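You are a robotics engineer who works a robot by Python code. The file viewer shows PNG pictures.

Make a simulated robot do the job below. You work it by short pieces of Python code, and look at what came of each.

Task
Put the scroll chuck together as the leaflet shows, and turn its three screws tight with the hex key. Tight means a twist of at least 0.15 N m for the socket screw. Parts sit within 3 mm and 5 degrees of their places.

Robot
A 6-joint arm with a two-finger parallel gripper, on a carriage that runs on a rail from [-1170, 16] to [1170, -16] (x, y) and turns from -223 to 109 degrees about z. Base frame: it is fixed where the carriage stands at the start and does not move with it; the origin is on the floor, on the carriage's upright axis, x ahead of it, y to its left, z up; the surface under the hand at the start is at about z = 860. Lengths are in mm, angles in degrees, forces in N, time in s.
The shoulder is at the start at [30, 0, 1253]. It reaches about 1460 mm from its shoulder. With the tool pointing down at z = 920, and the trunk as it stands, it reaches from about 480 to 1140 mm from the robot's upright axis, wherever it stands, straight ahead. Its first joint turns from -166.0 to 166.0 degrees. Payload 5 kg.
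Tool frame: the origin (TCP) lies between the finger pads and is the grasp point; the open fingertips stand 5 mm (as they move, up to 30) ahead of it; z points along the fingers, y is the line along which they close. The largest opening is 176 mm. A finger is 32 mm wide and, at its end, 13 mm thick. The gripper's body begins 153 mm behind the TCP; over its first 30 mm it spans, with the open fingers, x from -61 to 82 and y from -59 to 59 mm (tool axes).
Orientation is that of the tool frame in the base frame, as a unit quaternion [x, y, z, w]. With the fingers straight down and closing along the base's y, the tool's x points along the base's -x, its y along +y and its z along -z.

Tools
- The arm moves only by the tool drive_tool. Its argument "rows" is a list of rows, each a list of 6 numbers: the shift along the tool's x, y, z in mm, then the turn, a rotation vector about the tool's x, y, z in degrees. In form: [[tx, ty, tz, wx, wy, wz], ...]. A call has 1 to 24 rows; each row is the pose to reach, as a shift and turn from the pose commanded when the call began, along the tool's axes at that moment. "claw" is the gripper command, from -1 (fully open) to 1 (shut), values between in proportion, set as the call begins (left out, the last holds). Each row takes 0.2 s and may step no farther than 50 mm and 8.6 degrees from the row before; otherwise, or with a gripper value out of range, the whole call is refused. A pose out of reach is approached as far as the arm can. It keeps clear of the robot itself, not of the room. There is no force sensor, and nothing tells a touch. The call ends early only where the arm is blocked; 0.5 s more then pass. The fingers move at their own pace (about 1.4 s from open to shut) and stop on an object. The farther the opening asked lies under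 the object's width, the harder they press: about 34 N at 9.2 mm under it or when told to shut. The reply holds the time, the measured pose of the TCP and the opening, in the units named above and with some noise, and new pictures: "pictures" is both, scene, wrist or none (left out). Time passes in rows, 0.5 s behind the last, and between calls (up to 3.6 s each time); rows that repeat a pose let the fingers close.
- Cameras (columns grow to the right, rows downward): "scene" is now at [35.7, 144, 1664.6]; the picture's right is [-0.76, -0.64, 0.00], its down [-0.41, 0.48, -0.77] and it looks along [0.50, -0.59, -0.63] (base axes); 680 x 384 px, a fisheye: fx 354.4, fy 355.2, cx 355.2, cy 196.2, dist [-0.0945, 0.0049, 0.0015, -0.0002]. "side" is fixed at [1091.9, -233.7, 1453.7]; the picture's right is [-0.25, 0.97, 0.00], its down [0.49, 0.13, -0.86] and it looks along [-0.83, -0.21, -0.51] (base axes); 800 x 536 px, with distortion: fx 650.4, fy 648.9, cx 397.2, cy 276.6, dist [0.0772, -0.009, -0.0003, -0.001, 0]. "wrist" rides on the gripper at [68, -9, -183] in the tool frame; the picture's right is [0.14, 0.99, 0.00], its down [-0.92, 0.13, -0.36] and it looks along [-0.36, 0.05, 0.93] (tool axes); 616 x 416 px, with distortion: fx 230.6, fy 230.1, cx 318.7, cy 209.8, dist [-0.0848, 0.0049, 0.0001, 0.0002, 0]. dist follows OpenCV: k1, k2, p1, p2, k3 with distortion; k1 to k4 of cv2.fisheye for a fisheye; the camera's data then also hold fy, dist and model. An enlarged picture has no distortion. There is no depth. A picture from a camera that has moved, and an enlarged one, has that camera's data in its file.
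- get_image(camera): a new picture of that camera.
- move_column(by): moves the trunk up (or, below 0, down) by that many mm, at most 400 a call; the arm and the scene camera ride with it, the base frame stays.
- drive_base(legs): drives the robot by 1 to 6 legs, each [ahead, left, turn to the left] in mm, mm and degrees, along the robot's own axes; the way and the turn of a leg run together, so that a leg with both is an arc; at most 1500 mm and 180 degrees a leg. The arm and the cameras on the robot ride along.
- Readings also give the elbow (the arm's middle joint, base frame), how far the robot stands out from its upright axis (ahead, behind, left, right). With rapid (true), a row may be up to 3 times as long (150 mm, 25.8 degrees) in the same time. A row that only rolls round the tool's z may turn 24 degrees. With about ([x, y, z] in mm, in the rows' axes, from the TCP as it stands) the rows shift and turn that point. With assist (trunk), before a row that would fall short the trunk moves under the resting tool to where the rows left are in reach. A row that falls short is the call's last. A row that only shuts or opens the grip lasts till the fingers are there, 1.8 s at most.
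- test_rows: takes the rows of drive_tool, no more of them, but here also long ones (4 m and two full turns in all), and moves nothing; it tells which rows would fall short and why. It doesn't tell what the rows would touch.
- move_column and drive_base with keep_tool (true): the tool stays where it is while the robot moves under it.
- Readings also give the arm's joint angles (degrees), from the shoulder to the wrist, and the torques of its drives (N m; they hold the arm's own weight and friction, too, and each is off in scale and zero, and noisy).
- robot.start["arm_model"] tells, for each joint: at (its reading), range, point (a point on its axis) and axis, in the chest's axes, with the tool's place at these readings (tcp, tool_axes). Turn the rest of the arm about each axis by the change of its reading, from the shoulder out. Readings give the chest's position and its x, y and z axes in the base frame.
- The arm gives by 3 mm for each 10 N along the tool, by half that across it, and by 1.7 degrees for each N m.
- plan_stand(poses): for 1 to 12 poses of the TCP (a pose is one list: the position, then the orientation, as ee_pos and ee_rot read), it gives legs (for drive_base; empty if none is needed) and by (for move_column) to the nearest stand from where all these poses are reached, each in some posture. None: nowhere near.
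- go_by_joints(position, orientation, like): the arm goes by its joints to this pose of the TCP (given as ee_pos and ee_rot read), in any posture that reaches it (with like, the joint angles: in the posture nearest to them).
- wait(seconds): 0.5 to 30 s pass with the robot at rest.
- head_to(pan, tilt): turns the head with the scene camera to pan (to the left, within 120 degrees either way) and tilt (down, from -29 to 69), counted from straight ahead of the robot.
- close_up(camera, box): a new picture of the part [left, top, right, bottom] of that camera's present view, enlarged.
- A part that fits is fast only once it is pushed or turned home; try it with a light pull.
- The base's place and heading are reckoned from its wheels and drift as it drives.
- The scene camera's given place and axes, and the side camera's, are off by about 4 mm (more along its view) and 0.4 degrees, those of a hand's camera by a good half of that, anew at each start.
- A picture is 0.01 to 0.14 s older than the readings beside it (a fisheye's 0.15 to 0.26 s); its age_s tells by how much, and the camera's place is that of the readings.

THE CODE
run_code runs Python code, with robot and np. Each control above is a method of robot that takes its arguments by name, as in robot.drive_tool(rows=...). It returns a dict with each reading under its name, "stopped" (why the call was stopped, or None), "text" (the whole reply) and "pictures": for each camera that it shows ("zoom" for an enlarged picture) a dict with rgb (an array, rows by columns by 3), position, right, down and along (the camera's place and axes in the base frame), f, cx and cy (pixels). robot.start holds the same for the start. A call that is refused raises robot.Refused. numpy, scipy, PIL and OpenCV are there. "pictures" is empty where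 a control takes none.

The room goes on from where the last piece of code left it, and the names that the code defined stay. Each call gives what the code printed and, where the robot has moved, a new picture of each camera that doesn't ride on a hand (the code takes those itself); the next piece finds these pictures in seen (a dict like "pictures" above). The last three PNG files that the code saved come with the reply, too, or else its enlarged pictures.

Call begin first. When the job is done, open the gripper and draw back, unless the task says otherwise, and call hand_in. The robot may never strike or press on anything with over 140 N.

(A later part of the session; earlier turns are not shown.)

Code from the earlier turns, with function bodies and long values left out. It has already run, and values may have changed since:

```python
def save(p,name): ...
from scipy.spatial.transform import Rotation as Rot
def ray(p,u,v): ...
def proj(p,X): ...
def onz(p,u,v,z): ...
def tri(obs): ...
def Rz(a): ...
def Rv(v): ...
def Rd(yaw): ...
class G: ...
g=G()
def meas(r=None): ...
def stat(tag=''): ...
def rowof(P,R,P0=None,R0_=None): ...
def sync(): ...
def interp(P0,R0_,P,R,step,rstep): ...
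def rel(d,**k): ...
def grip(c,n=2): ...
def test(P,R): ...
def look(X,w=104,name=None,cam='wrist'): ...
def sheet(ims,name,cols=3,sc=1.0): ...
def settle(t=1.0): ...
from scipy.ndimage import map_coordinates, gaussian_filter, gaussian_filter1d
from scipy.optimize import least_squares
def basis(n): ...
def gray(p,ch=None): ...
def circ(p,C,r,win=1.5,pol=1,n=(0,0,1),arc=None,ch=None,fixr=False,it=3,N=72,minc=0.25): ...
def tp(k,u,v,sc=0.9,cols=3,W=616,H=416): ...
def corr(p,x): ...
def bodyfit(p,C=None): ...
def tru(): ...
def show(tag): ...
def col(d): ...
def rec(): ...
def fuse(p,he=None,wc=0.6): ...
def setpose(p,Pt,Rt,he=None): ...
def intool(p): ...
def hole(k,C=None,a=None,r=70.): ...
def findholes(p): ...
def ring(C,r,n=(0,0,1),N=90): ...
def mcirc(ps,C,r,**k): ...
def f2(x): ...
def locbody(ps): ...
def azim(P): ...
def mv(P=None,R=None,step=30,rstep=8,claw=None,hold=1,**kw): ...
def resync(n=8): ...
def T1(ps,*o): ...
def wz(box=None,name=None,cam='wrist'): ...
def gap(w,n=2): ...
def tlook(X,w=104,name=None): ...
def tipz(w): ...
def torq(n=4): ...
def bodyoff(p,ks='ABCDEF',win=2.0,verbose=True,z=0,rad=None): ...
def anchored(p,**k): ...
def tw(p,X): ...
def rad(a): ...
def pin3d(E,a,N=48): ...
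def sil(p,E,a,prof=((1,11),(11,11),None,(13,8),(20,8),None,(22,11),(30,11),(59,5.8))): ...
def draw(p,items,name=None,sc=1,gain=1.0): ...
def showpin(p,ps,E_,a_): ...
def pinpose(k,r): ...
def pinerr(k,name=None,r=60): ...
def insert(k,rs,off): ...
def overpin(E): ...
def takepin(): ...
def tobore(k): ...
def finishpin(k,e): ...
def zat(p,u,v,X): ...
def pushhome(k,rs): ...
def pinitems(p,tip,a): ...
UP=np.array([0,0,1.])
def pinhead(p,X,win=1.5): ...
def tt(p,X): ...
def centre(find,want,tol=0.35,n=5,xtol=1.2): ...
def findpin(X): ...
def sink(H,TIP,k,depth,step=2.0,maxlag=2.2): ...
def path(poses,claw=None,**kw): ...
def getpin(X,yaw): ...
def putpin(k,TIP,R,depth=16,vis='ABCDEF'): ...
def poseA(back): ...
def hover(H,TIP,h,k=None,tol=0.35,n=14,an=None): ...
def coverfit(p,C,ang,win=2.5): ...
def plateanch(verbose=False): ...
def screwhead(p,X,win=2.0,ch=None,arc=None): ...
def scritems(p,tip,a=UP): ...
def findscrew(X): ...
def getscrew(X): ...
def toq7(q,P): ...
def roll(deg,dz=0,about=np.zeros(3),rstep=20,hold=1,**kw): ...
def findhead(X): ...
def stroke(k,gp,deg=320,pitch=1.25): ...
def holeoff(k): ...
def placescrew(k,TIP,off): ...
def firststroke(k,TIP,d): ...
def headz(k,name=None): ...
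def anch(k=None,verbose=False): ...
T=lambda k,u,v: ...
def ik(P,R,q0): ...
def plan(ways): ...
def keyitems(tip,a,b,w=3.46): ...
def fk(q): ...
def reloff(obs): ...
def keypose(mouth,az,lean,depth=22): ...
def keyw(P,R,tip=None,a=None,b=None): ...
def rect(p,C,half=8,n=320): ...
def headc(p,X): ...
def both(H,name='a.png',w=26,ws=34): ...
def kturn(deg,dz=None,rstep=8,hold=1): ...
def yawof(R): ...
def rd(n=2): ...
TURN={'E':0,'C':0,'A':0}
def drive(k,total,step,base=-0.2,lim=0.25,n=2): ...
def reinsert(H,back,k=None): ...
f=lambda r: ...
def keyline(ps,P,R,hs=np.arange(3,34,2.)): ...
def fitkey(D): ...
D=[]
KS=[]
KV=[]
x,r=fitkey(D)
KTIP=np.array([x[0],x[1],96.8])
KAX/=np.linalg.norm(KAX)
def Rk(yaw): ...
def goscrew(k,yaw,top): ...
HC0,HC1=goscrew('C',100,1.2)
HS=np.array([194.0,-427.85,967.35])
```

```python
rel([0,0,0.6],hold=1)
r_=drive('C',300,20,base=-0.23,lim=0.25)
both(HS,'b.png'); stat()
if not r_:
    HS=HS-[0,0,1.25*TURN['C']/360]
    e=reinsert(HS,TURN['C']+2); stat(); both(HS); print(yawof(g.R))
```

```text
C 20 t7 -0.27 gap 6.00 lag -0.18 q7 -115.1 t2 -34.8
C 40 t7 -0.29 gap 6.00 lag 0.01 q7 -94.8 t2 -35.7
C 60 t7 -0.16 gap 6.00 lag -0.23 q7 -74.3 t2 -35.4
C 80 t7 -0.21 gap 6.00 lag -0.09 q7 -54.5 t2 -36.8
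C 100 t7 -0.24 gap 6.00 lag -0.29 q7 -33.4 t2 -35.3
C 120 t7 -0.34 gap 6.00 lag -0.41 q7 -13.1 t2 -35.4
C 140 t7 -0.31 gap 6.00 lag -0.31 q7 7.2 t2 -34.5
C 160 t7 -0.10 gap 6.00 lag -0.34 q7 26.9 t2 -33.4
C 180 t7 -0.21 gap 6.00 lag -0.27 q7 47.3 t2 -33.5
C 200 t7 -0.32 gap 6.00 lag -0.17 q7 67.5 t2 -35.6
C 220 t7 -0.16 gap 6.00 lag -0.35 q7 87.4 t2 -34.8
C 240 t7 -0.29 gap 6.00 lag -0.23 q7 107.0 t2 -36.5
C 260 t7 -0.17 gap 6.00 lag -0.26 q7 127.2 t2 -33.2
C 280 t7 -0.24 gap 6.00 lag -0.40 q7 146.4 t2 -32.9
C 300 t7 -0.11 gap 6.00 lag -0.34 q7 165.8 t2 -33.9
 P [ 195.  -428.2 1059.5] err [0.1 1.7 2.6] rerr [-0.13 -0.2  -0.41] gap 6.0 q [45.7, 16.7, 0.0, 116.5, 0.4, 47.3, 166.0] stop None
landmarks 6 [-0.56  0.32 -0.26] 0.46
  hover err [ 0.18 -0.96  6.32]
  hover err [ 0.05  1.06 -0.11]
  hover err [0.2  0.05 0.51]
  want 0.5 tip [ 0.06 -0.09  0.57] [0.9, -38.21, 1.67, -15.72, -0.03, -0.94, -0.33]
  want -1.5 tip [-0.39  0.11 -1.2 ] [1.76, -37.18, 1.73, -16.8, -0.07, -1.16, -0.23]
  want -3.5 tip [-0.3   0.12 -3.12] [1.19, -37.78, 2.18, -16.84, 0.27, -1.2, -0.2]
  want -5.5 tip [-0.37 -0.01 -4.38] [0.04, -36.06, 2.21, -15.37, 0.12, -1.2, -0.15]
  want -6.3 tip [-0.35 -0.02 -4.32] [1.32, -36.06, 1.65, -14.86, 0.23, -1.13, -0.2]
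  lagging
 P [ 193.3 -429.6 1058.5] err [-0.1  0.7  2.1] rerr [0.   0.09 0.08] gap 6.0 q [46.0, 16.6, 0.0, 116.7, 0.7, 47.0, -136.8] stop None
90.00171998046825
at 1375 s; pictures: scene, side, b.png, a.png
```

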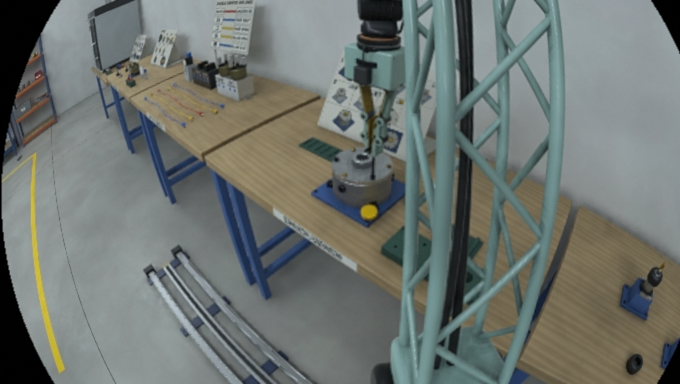

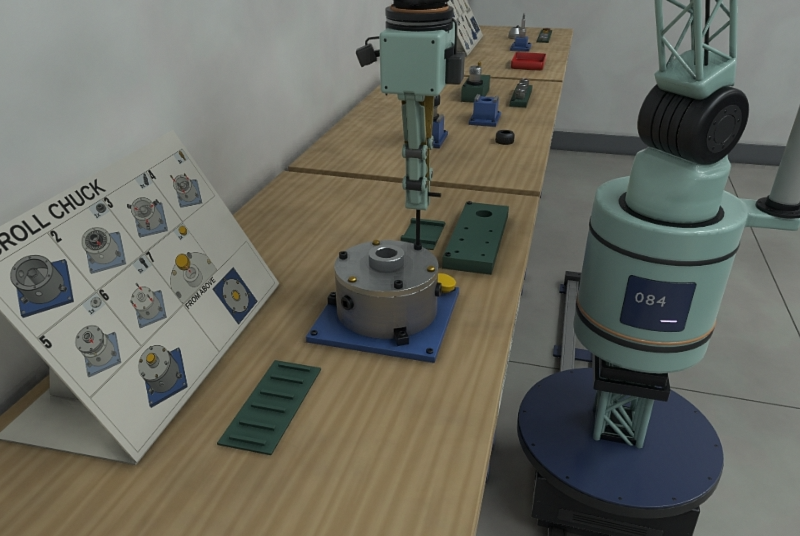

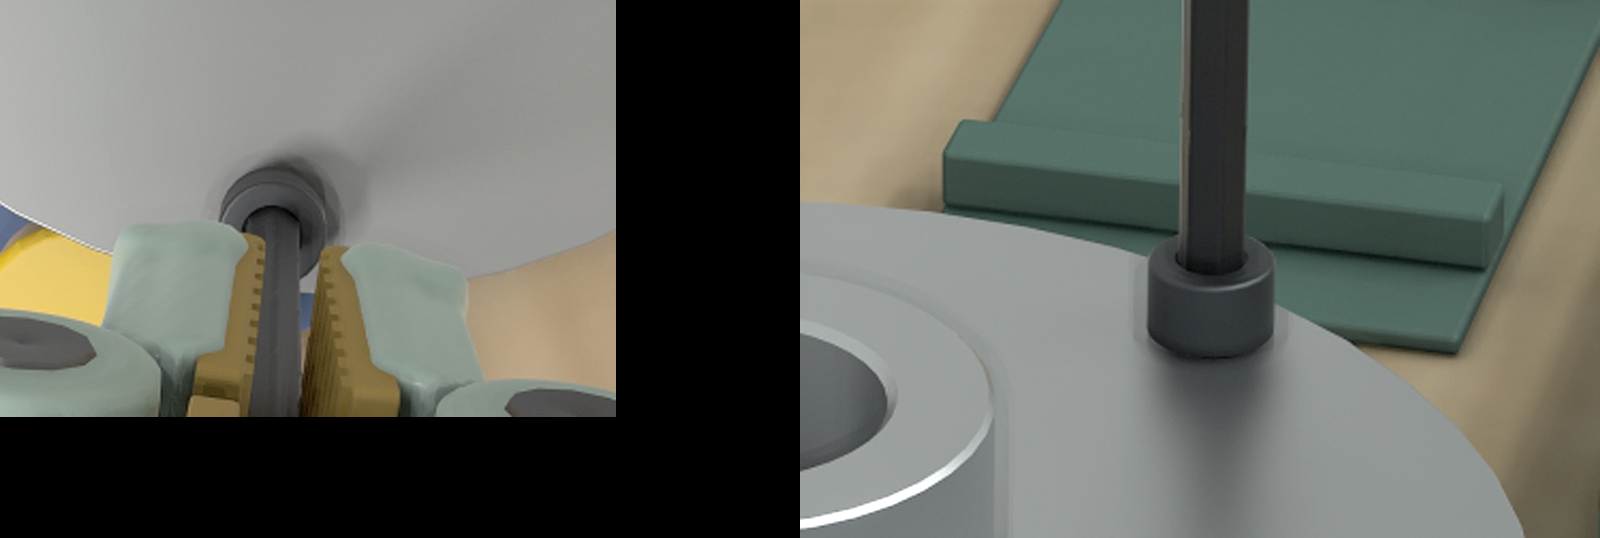

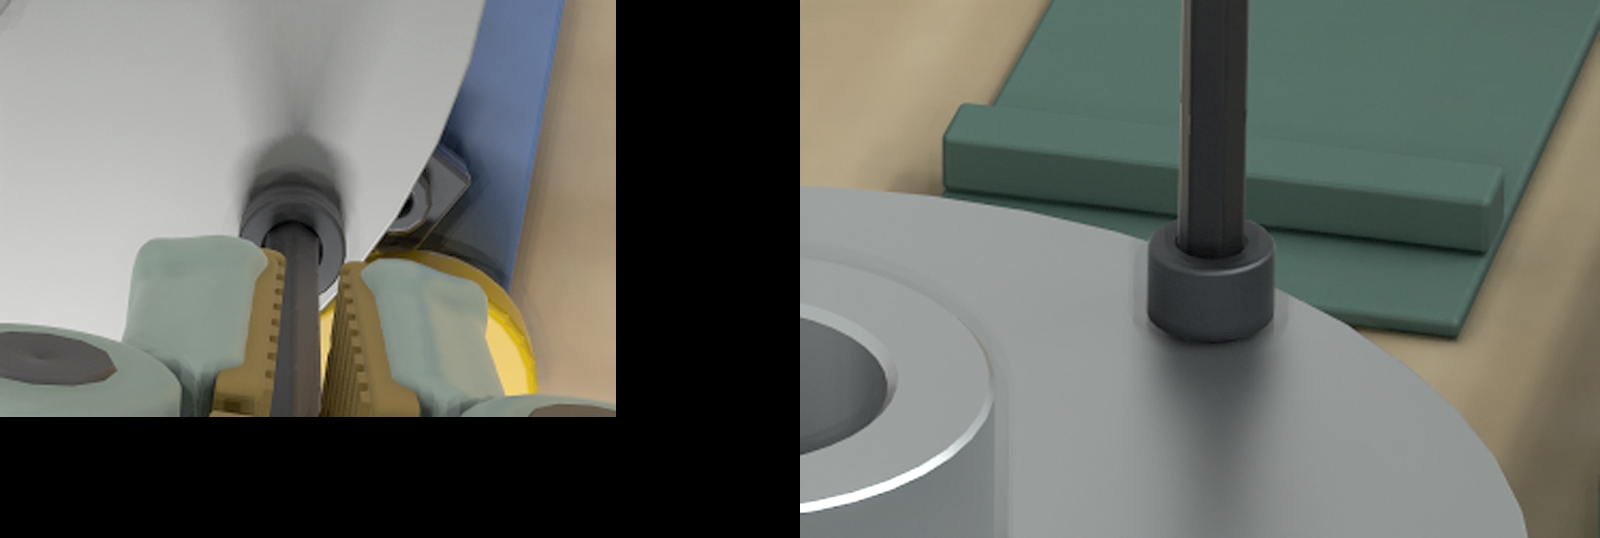

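```python
def snug(k,target=0.06):
    hist=[]
    while g.r['joint angles'][6]<163:
        lvl=np.mean(hist[-2:]) if hist else -0.23
        step=10 if lvl<-0.13 and TURN[k]<480 else 5
        kturn(step,dz=-1.25*step/360 if lvl<-0.13 else 0); TURN[k]+=step; m=rd(5 if lvl<-0.13 else 8)
        if m[0]>target-0.05: m=(m+2*rd(12))/3
        hist.append(m[0]); print(k,TURN[k],m.round(2))
        if m[0]>target or m[1]>6.25: return True
    return False
rel([0,0,0.3],hold=1)
print(snug('C')); both(HS); stat()
```

```text
C 310 [  -0.16    6.     -0.07 -126.7   -34.84]
C 320 [  -0.24    6.     -0.36 -116.44  -34.4 ]
C 330 [  -0.23    6.     -0.1  -106.6   -35.7 ]
C 340 [ -0.14   6.    -0.22 -96.86 -34.08]
C 350 [ -0.16   6.    -0.12 -86.9  -34.03]
C 360 [ -0.18   6.    -0.09 -76.7  -33.92]
C 370 [ -0.22   6.    -0.3  -66.3  -34.25]
C 380 [ -0.23   6.    -0.02 -56.4  -33.93]
C 390 [ -0.2    6.    -0.23 -45.92 -33.96]
C 400 [ -0.18   6.    -0.1  -36.2  -33.61]
C 410 [ -0.17   6.    -0.13 -25.8  -35.42]
C 420 [ -0.09   6.    -0.24 -15.66 -33.72]
C 430 [ -0.18   6.    -0.31  -5.54 -33.78]
C 440 [ -0.2    6.     0.07   4.78 -34.97]
C 450 [ -0.25   6.    -0.41  15.1  -35.16]
C 460 [ -0.13   6.    -0.36  25.42 -34.76]
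C 470 [ -0.26   6.    -0.38  35.28 -35.98]
C 480 [ -0.28   6.    -0.33  45.18 -35.84]
C 485 [ -0.2    6.     0.05  49.92 -34.9 ]
C 490 [ -0.17   6.    -0.39  55.4  -35.09]
C 495 [ -0.17   6.     0.05  60.18 -35.62]
C 500 [ -0.12   6.     0.05  65.26 -35.37]
C 505 [ -0.24   6.     0.11  69.72 -35.41]
C 510 [ -0.04   6.    -0.04  74.94 -35.16]
C 515 [ -0.05   6.     0.03  80.04 -35.3 ]
C 520 [ -0.04   6.     0.2   84.95 -33.77]
C 525 [  0.01   6.     0.1   90.19 -34.42]
C 530 [ -0.04   6.    -0.02  95.22 -34.27]
C 535 [ -0.06   6.    -0.21 100.42 -35.65]
C 540 [ -0.01   6.     0.03 104.76 -35.74]
C 545 [ -0.05   6.     0.05 109.73 -35.7 ]
C 550 [  0.1    6.3    0.17 114.58 -35.81]
True
 P [ 194.  -427.2 1058.9] err [-0.9  0.9  2.9] rerr [0.02 0.03 0.15] gap 6.3 q [45.2, 16.6, 0.0, 116.6, -0.4, 47.2, 114.6] stop None
at 1491 s; pictures: scene, side, a.png
```

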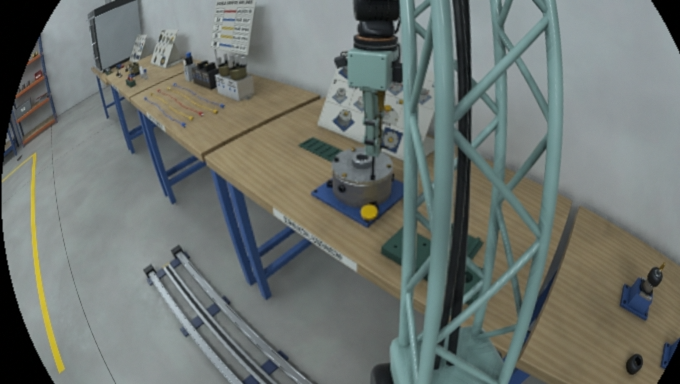

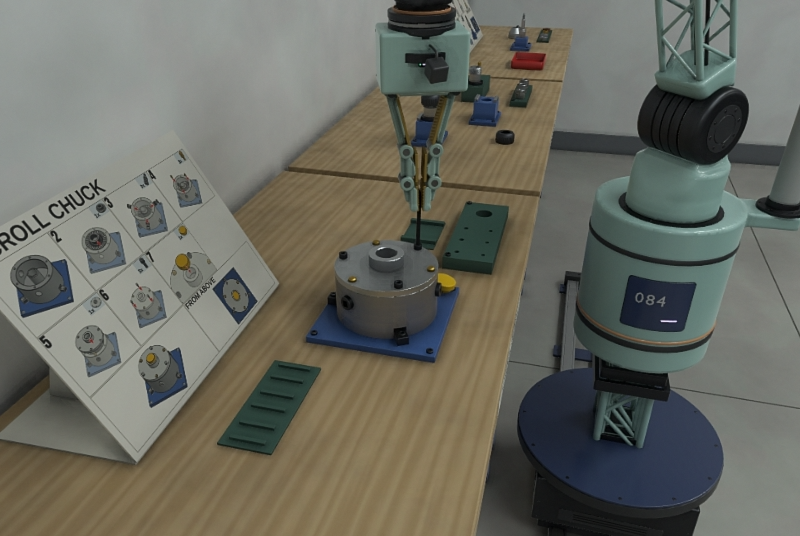

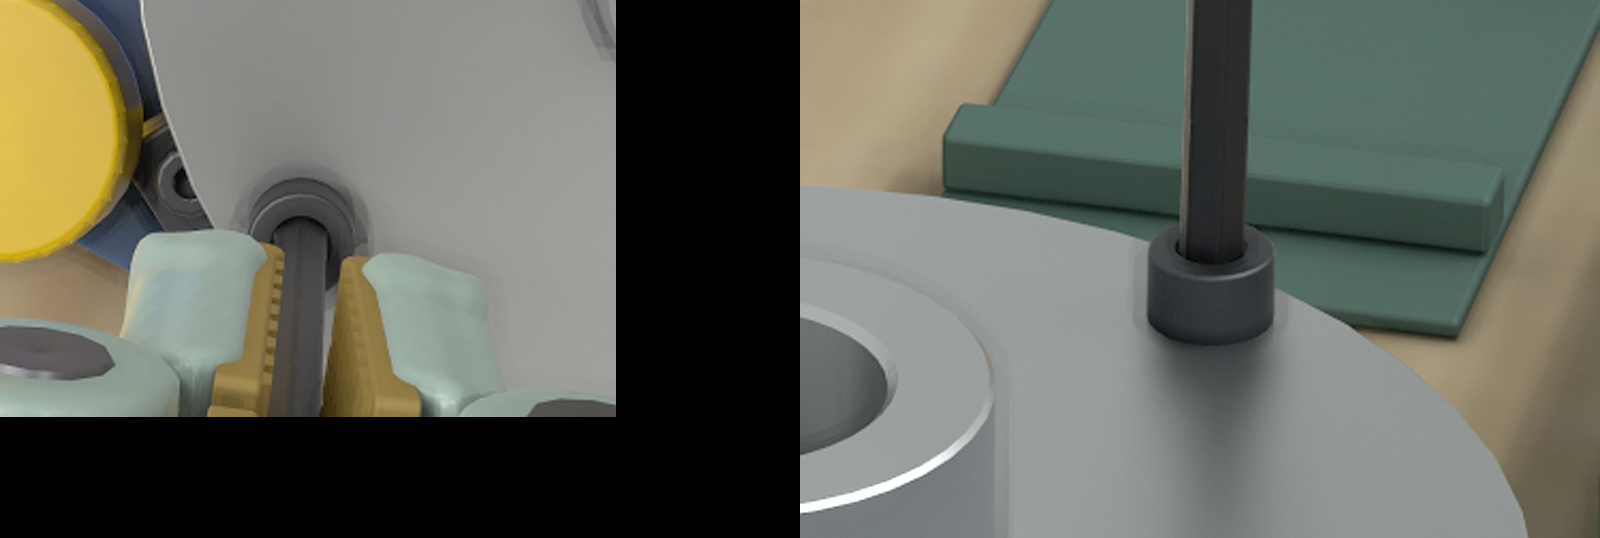

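```python
print('loaded',rd(10).round(2))
kturn(3,dz=0); print('+3',rd(14).round(2))
kturn(-6,dz=0); print('eased',rd(10).round(2))
rel([0,0,4],hold=1); rel([0,0,4],hold=1); rel([0,0,14],hold=2); print('free',rd(12).round(2)); stat()
p=tlook(KTIP,40); ps=look(g.P+g.R@(KTIP+[0,0,-8]),70,None,'side'); p0=anch()
sheet([draw(intool(p),keyw(np.zeros(3),np.eye(3),KTIP,KAX)[2:],None,1,1.5),draw(ps,keyw(*p0['tool'],KTIP,KAX),None,1,1.5)],'a.png',2,1.0)
headz('C'); print(yawof(g.R))
```

```text
loaded [  0.01   6.3    0.15 114.6  -35.85]
+3 [  0.09   6.3   -0.02 117.58 -35.83]
eased [ -0.22   6.    -0.52 112.4  -35.18]
free [ -0.18   6.    -0.51 112.2  -36.78]
 P [ 194.6 -426.  1078.5] err [-0.3  2.   0.5] rerr [ 0.01  0.14 -0.51] gap 6.0 q [45.2, 15.6, 0.0, 115.4, -0.5, 49.6, 112.2] stop None
C gap under head 3.85 side off [-0.13  0.62] (0.13796512355254675, 0.6944444444444444)
-156.99828001953173
at 1515 s; pictures: scene, side, a.png
```

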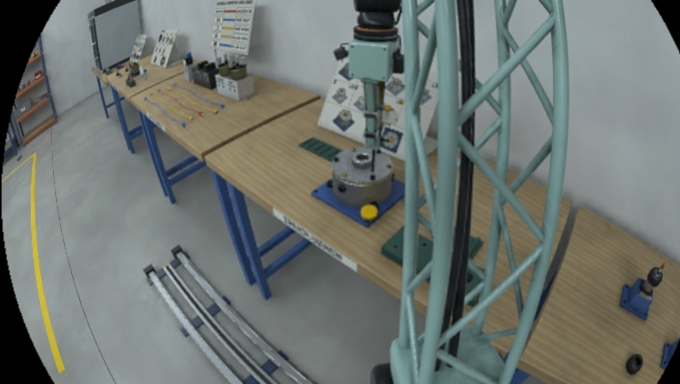

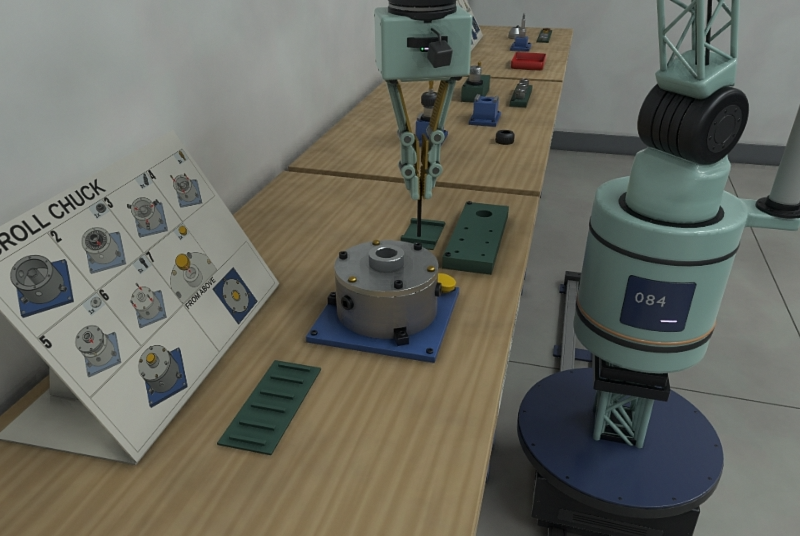

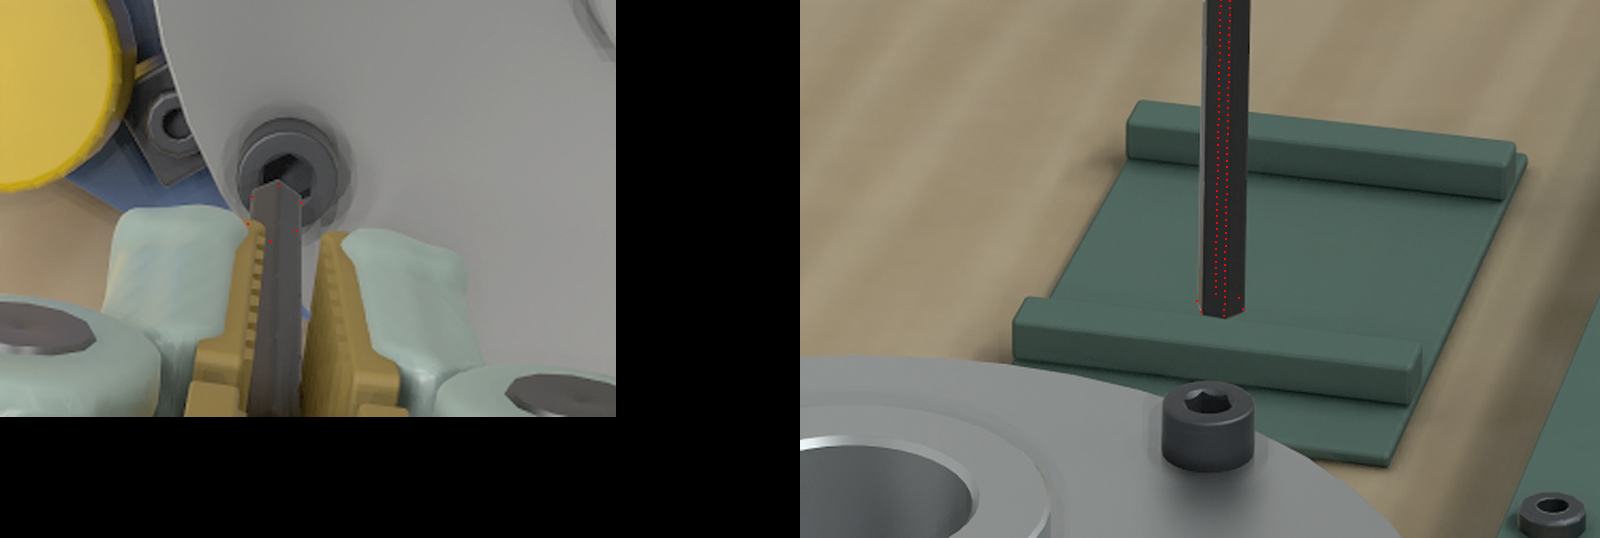

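```python
KTIP=np.array([-0.4,0.6,96.8])
rel([0,0,1100-g.P[2]],hold=0); kturn(-250,dz=0,hold=1); print(yawof(g.R))
HA0,HA1=goscrew('A',100,1.1); print(HA0,HA1)
D=[];KS=[];KV=[]
for i in range(4):
    if i: kturn(-70,dz=0,hold=3); settle(0.5)
    p0=anch(); ps=look(g.P+g.R@(KTIP+[0,0,-12]),70,None,'side'); D.append((p0['tool'],keyline(ps,*p0['tool']))); KS.append(ps); KV.append((p0,tlook(KTIP,40)))
x,r=fitkey(D); print(x.round(3),r,[len(d[1]) for d in D])
KT2=np.array([x[0],x[1],96.8]); KA2=np.array([x[2],x[3],1]); KA2/=np.linalg.norm(KA2)
sheet([draw(s,keyw(*v[0]['tool'],KT2,KA2),None,1,1.5)[:400,200:620] for s,v in zip(KS,KV)]+[draw(intool(v[1]),keyw(np.zeros(3),np.eye(3),KT2,KA2)[2:],None,1,1.5)[:400,100:520] for v in KV],'b.png',4,1.0); stat(); print(yawof(g.R))
```

```text
93.0017199804683
landmarks 4 [-0.04 -1.13  0.14] 0.39
[-0.02 -0.05  0.  ] (np.float64(3.752906137220462), 0.039852092200131306, 0.7777777777777778) [ 0.   -0.13  0.  ] 0.7058823529411765
landmarks 4 [ 0.3  -0.03 -0.03] 0.35
[-0.58 -0.27  0.  ] (np.float64(3.3318021986866984), 0.1199172712614982, 0.6805555555555556) [-0.21 -0.15  0.  ] 0.5882352941176471
landmarks 7 [ 0.62 -0.79 -0.69] 0.74
[0.21 0.27 0.  ] (np.float64(3.338789484134768), 0.1352663014553408, 0.6527777777777778) [-0.03  0.02  0.  ] 0.5588235294117647
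 P [ 253.3 -530.7 1089.8] err [-0.5  2.  -0.2] rerr [0.22 0.07 0.  ] gap 6.0 q [47.7, 23.7, 0.0, 100.1, -0.6, 56.6, 72.3] stop None
[ 253.14 -533.67  967.25] [ 253.06 -533.76  967.25]
[-0.04  0.36  0.01  0.    0.15] 0.02324635536192657 [16, 16, 16, 16]
 P [ 253.3 -533.7 1090.5] err [0.3 1.2 0.5] rerr [-0.16  0.09 -0.32] gap 6.0 q [48.3, 23.7, 0.0, 100.2, 0.7, 56.2, -138.6] stop None
90.00171998046825
at 1544 s; pictures: scene, side, a.png, b.png
```

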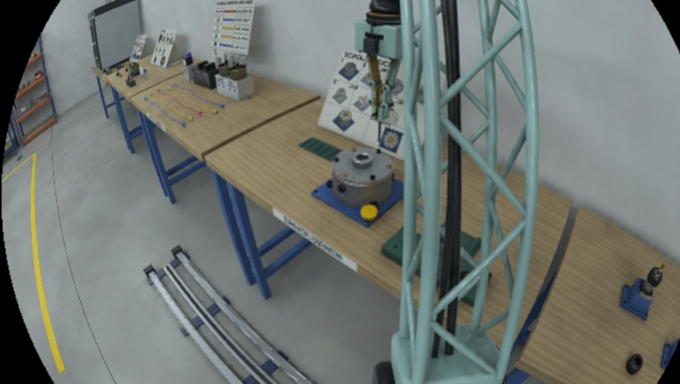

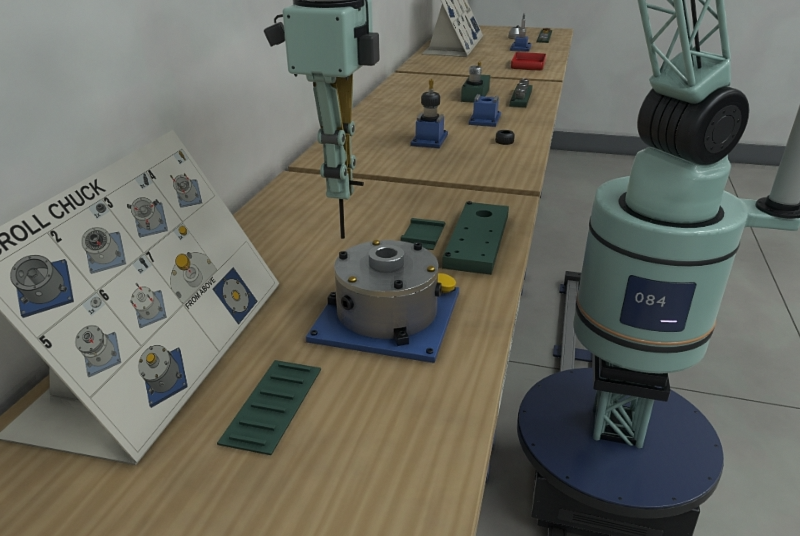

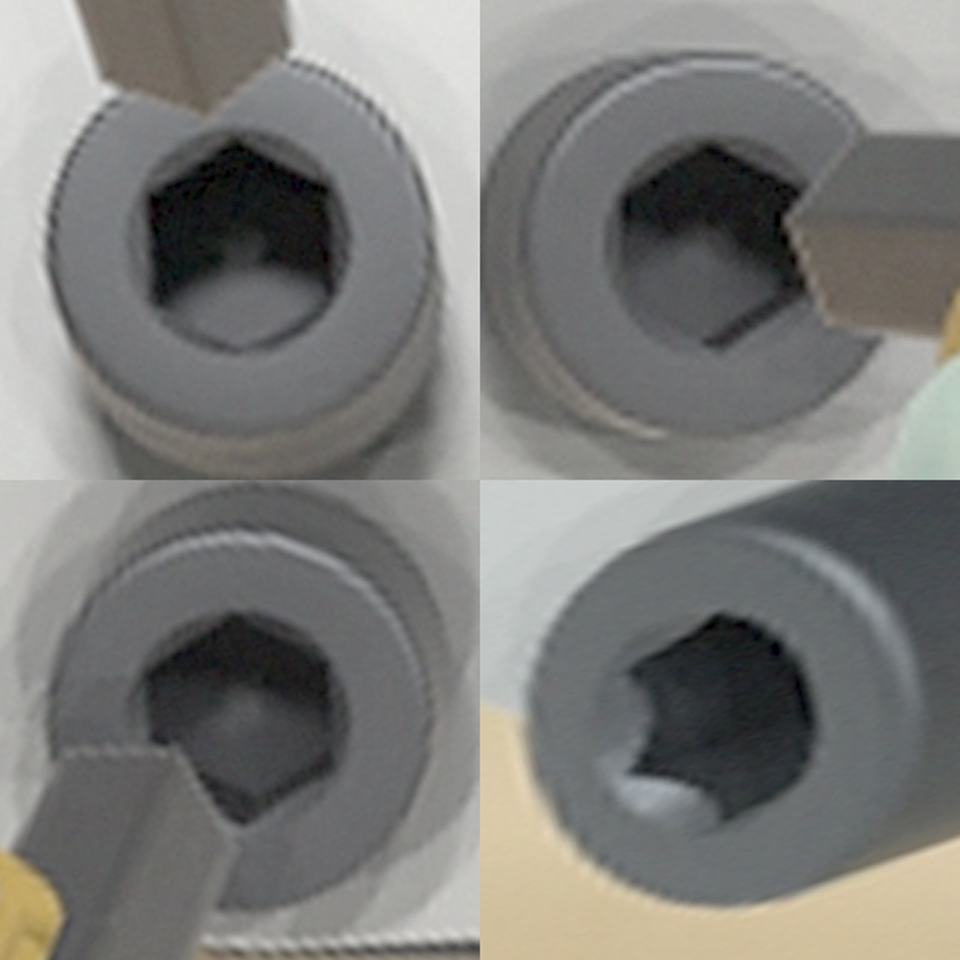

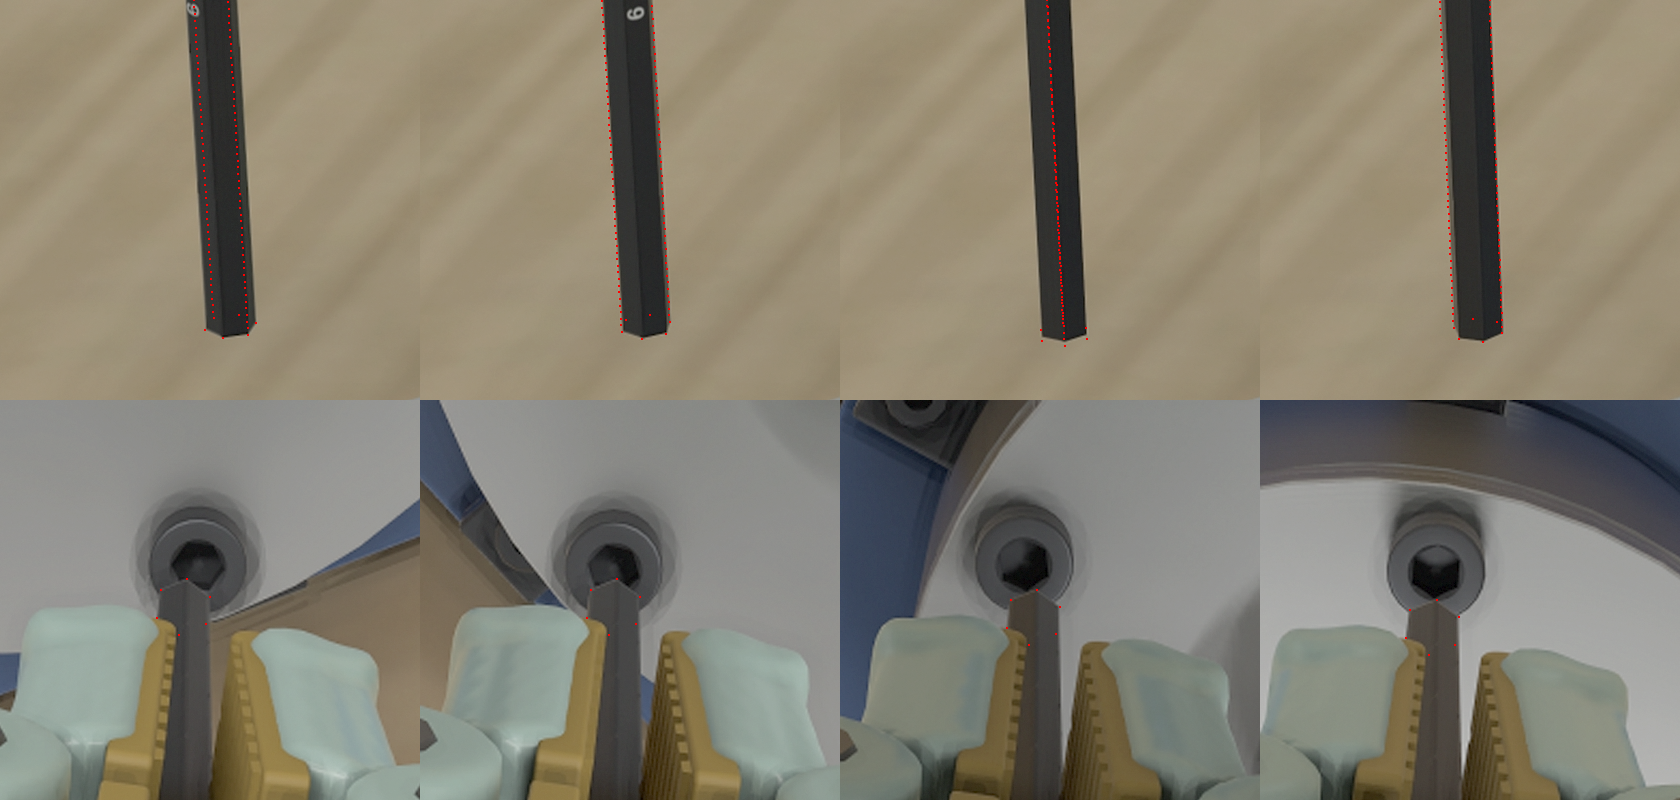

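```python
KTIP=KT2*[1,1,0]+[0,0,96.6]; KAX=KA2
HS=np.array([253.08,-533.72,967.25])
mv(HS+[0,0,10]-Rk(91)@KTIP,Rk(91),step=8,hold=2)
p,e=hover(HS,KTIP,2.0,tol=0.25)
p,e=sink(HS,KTIP,None,6.0,step=2.0,maxlag=1.8); stat()
both(HS);
```

```text
landmarks 4 [ 0.16 -0.29 -0.65] 0.4
  hover err [-0.1   1.    8.79]
  hover err [0.62 0.19 0.74]
  hover err [-0.78 -0.02  0.46]
  hover err [-0.66 -0.01  0.14]
  hover err [-0.56  0.07  0.97]
  hover err [-0.75 -0.38  0.15]
  hover err [-0.54 -0.28 -0.38]
  hover err [ 0.12  0.39 -0.43]
  hover err [0.47 0.57 0.87]
  hover err [ 0.69  0.34 -0.02]
  hover err [ 0.74  0.37 -0.18]
  hover err [-0.91  0.63  0.82]
  hover err [-0.17  0.62  0.12]
  hover err [ 0.5  -0.64 -0.19]
  want -0.2 tip [ 0.34 -0.27  0.02] [0.84, -48.14, 1.65, -17.96, -0.01, -1.14, -0.15]
  want -2.2 tip [ 0.04 -0.02 -2.57] [0.62, -47.52, 1.99, -19.03, 0.03, -1.18, -0.34]
  want -4.2 tip [ 0.04 -0.16 -4.41] [-0.13, -47.89, 2.17, -18.77, -0.02, -0.9, -0.17]
  want -6.0 tip [-0.05 -0.19 -4.42] [1.32, -45.52, 2.32, -16.46, 0.02, -0.87, -0.28]
 P [ 252.6 -534.8 1059.8] err [-1.1  1.9  2.7] rerr [-0.09  0.05 -0.03] gap 6.0 q [48.4, 25.4, 0.0, 101.5, 0.7, 53.7, -140.1] stop None
at 1561 s; pictures: scene, side, a.png
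```

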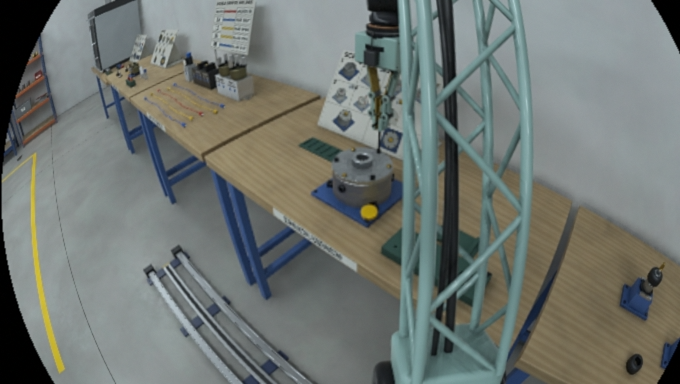

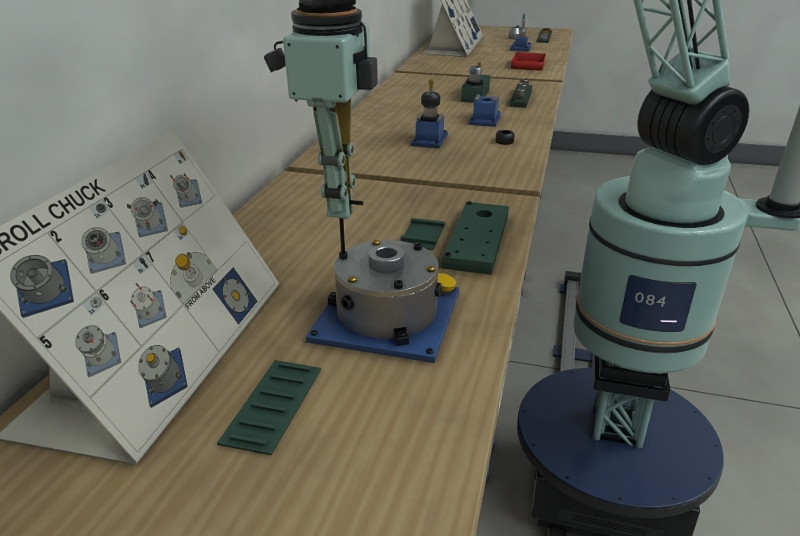

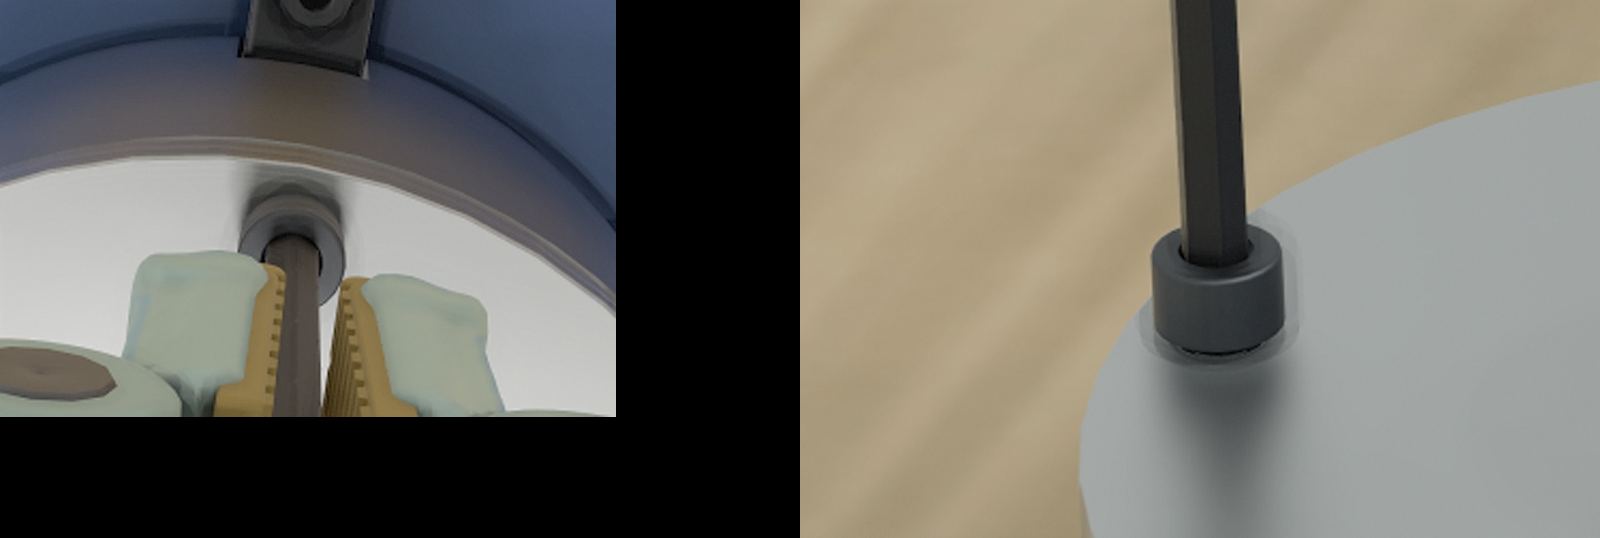

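```python
r_=drive('A',300,15,base=-0.22,lim=0.22)
both(HS,'b.png'); stat()
if not r_:
    HS=HS-[0,0,1.25*TURN['A']/360]
    e=reinsert(HS,TURN['A']+2); stat(); both(HS); print(yawof(g.R))
```

```text
A 15 t7 -0.13 gap 6.00 lag -0.01 q7 -125.3 t2 -43.6
A 30 t7 -0.35 gap 6.00 lag 0.08 q7 -110.4 t2 -43.9
A 45 t7 -0.30 gap 6.00 lag 0.05 q7 -95.3 t2 -45.6
A 60 t7 -0.29 gap 6.00 lag -0.26 q7 -80.0 t2 -45.2
A 75 t7 -0.28 gap 6.00 lag -0.31 q7 -65.0 t2 -47.5
A 90 t7 -0.21 gap 6.00 lag -0.31 q7 -49.7 t2 -45.2
A 105 t7 -0.31 gap 6.00 lag -0.08 q7 -35.0 t2 -45.2
A 120 t7 -0.21 gap 6.00 lag 0.04 q7 -19.8 t2 -44.2
A 135 t7 -0.34 gap 6.00 lag 0.00 q7 -4.6 t2 -43.3
A 150 t7 -0.34 gap 6.00 lag -0.28 q7 11.0 t2 -43.8
A 165 t7 -0.29 gap 6.00 lag -0.38 q7 26.6 t2 -43.9
A 180 t7 -0.25 gap 6.00 lag -0.03 q7 41.3 t2 -43.5
A 195 t7 -0.14 gap 6.00 lag -0.10 q7 56.3 t2 -46.0
A 210 t7 -0.28 gap 6.00 lag -0.28 q7 72.1 t2 -44.3
A 225 t7 -0.21 gap 6.00 lag -0.36 q7 87.2 t2 -42.3
A 240 t7 -0.18 gap 6.00 lag -0.26 q7 102.1 t2 -43.3
A 255 t7 -0.23 gap 6.00 lag -0.32 q7 117.1 t2 -43.3
A 270 t7 -0.30 gap 6.00 lag -0.31 q7 131.9 t2 -44.3
A 285 t7 -0.21 gap 6.00 lag -0.48 q7 146.6 t2 -43.6
A 300 t7 -0.27 gap 6.00 lag -0.19 q7 161.3 t2 -45.4
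 P [ 254.9 -533.5 1058. ] err [0.  2.4 1.9] rerr [-0.15  0.33 -0.18] gap 6.0 q [47.8, 25.6, 0.0, 101.3, -0.5, 54.0, 161.3] stop None
landmarks 4 [-0.03 -0.92 -0.02] 0.29
  hover err [0.41 0.05 4.89]
  hover err [ 0.16 -0.52  1.07]
  hover err [-0.43  0.39 -0.37]
  hover err [-0.47  0.46  0.63]
  hover err [ 0.04 -0.03  0.24]
  want 0.2 tip [-0.03 -0.29  0.19] [0.19, -48.92, 1.06, -17.6, 0.08, -1.0, -0.38]
  want -1.8 tip [-0.09 -0.   -1.94] [1.16, -48.78, 1.35, -17.84, 0.12, -1.18, -0.12]
  want -3.8 tip [-0.08 -0.06 -4.19] [1.36, -47.18, 1.4, -18.08, 0.02, -0.87, -0.31]
  want -5.8 tip [-0.01  0.1  -4.85] [0.95, -44.67, 2.26, -17.3, -0.06, -0.88, -0.19]
  want -6.3 tip [ 0.    0.14 -4.95] [0.84, -44.94, 1.2, -17.12, -0.01, -1.14, -0.26]
 P [ 252.7 -535.1 1057.9] err [-0.9  1.7  1.3] rerr [-0.09  0.03 -0.08] gap 6.0 q [48.4, 25.4, 0.0, 101.6, 0.7, 53.6, -142.1] stop None
93.00097981176467
at 1608 s; pictures: scene, side, b.png, a.png
```

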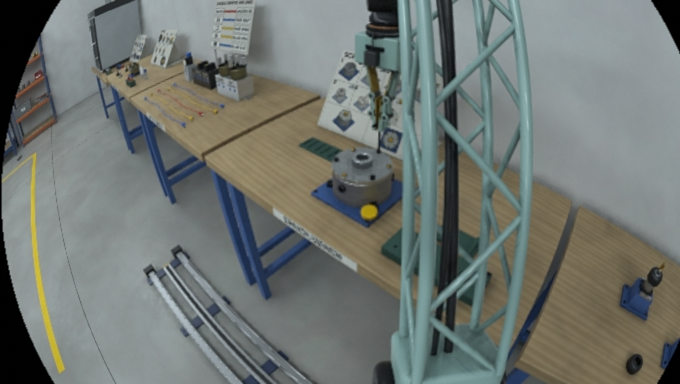

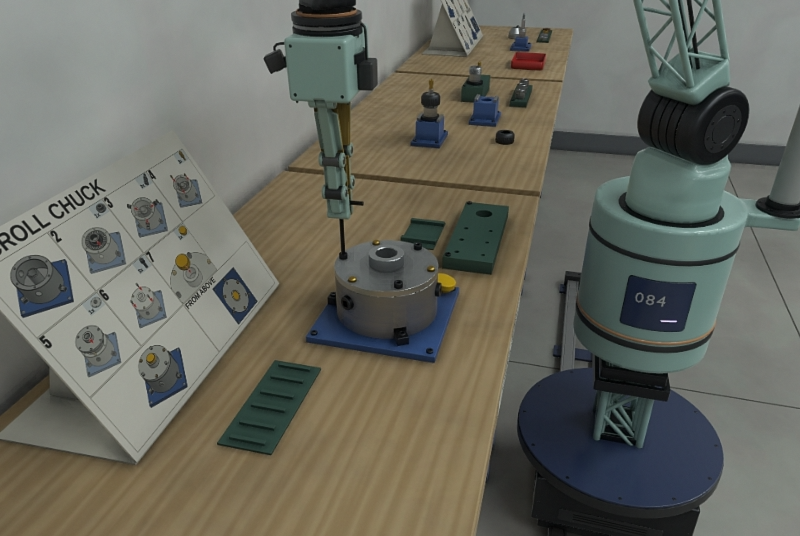

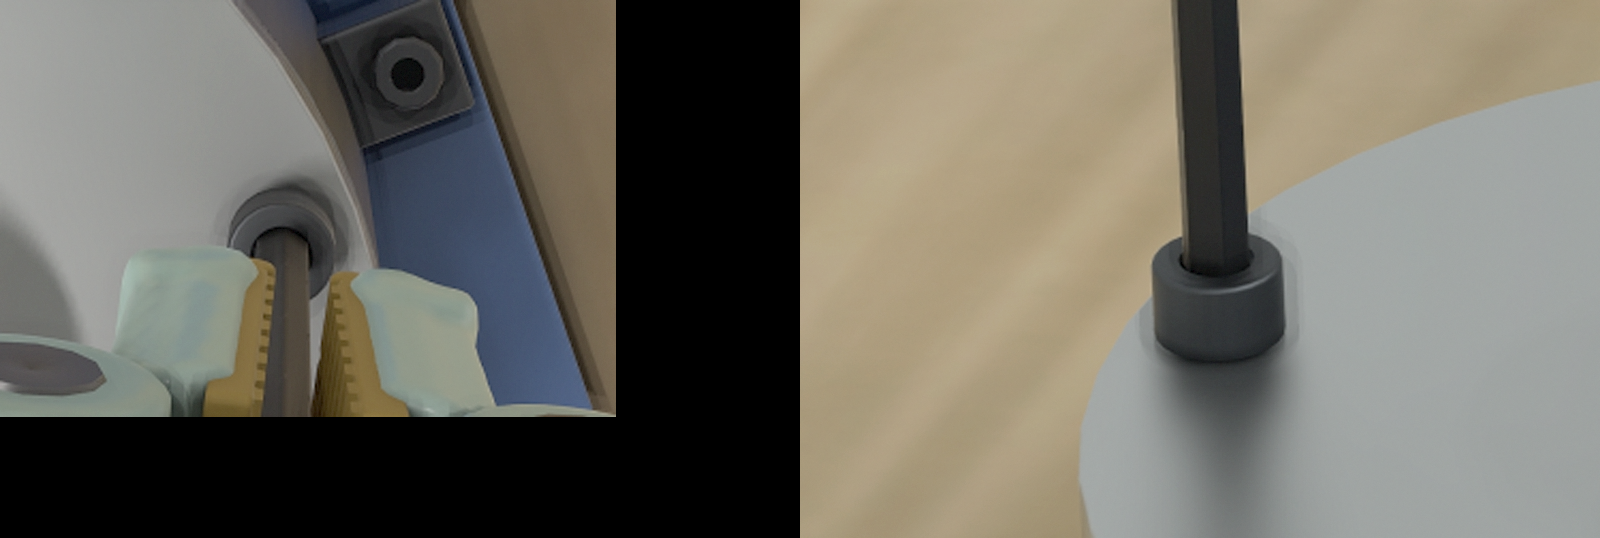

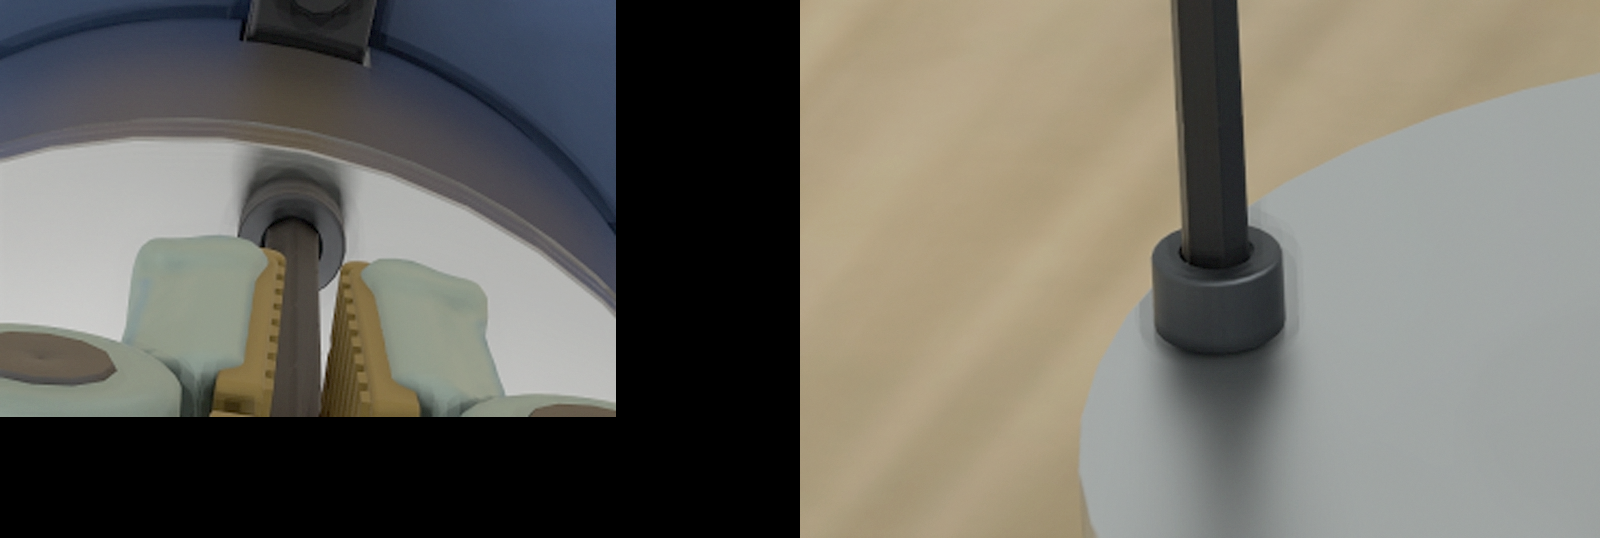

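```python
print(snug('A')); both(HS); stat()
```

```text
A 310 [  -0.25    6.     -0.13 -132.1   -44.75]
A 320 [  -0.18    6.     -0.23 -122.12  -44.82]
A 330 [  -0.2     6.     -0.05 -112.5   -44.34]
A 340 [  -0.21    6.     -0.22 -102.38  -44.17]
A 350 [ -0.37   6.    -0.18 -92.6  -43.99]
A 360 [ -0.25   6.    -0.15 -82.34 -44.29]
A 370 [ -0.11   6.    -0.27 -71.98 -45.77]
A 380 [ -0.19   6.    -0.26 -62.56 -45.77]
A 390 [ -0.26   6.    -0.16 -51.96 -43.89]
A 400 [ -0.23   6.    -0.23 -41.88 -44.07]
A 410 [ -0.18   6.    -0.25 -31.6  -45.28]
A 420 [ -0.31   6.    -0.3  -21.5  -45.21]
A 430 [ -0.18   6.    -0.2  -11.4  -44.14]
A 440 [ -0.23   6.    -0.29  -1.2  -45.08]
A 450 [ -0.24   6.    -0.29   9.   -45.08]
A 460 [ -0.24   6.    -0.41  19.18 -44.88]
A 470 [ -0.14   6.    -0.07  29.38 -43.89]
A 480 [ -0.04   6.    -0.13  39.18 -44.98]
A 485 [ -0.1    6.    -0.09  44.37 -43.59]
A 490 [ -0.15   6.    -0.07  49.5  -45.06]
A 495 [ -0.15   6.    -0.06  54.65 -44.91]
A 500 [ -0.02   6.     0.15  59.66 -45.11]
A 505 [ -0.     6.    -0.13  64.86 -44.78]
A 510 [ -0.03   6.     0.13  69.66 -44.96]
A 515 [ -0.02   6.    -0.12  75.05 -45.06]
A 520 [ -0.04   6.4    0.31  79.66 -45.44]
True
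 P [ 253.5 -532.  1058.8] err [-0.7  2.1  2.9] rerr [-0.05  0.38  0.23] gap 6.4 q [47.5, 25.1, 0.0, 102.3, -1.3, 52.8, 79.7] stop None
at 1690 s; pictures: scene, side, a.png
```

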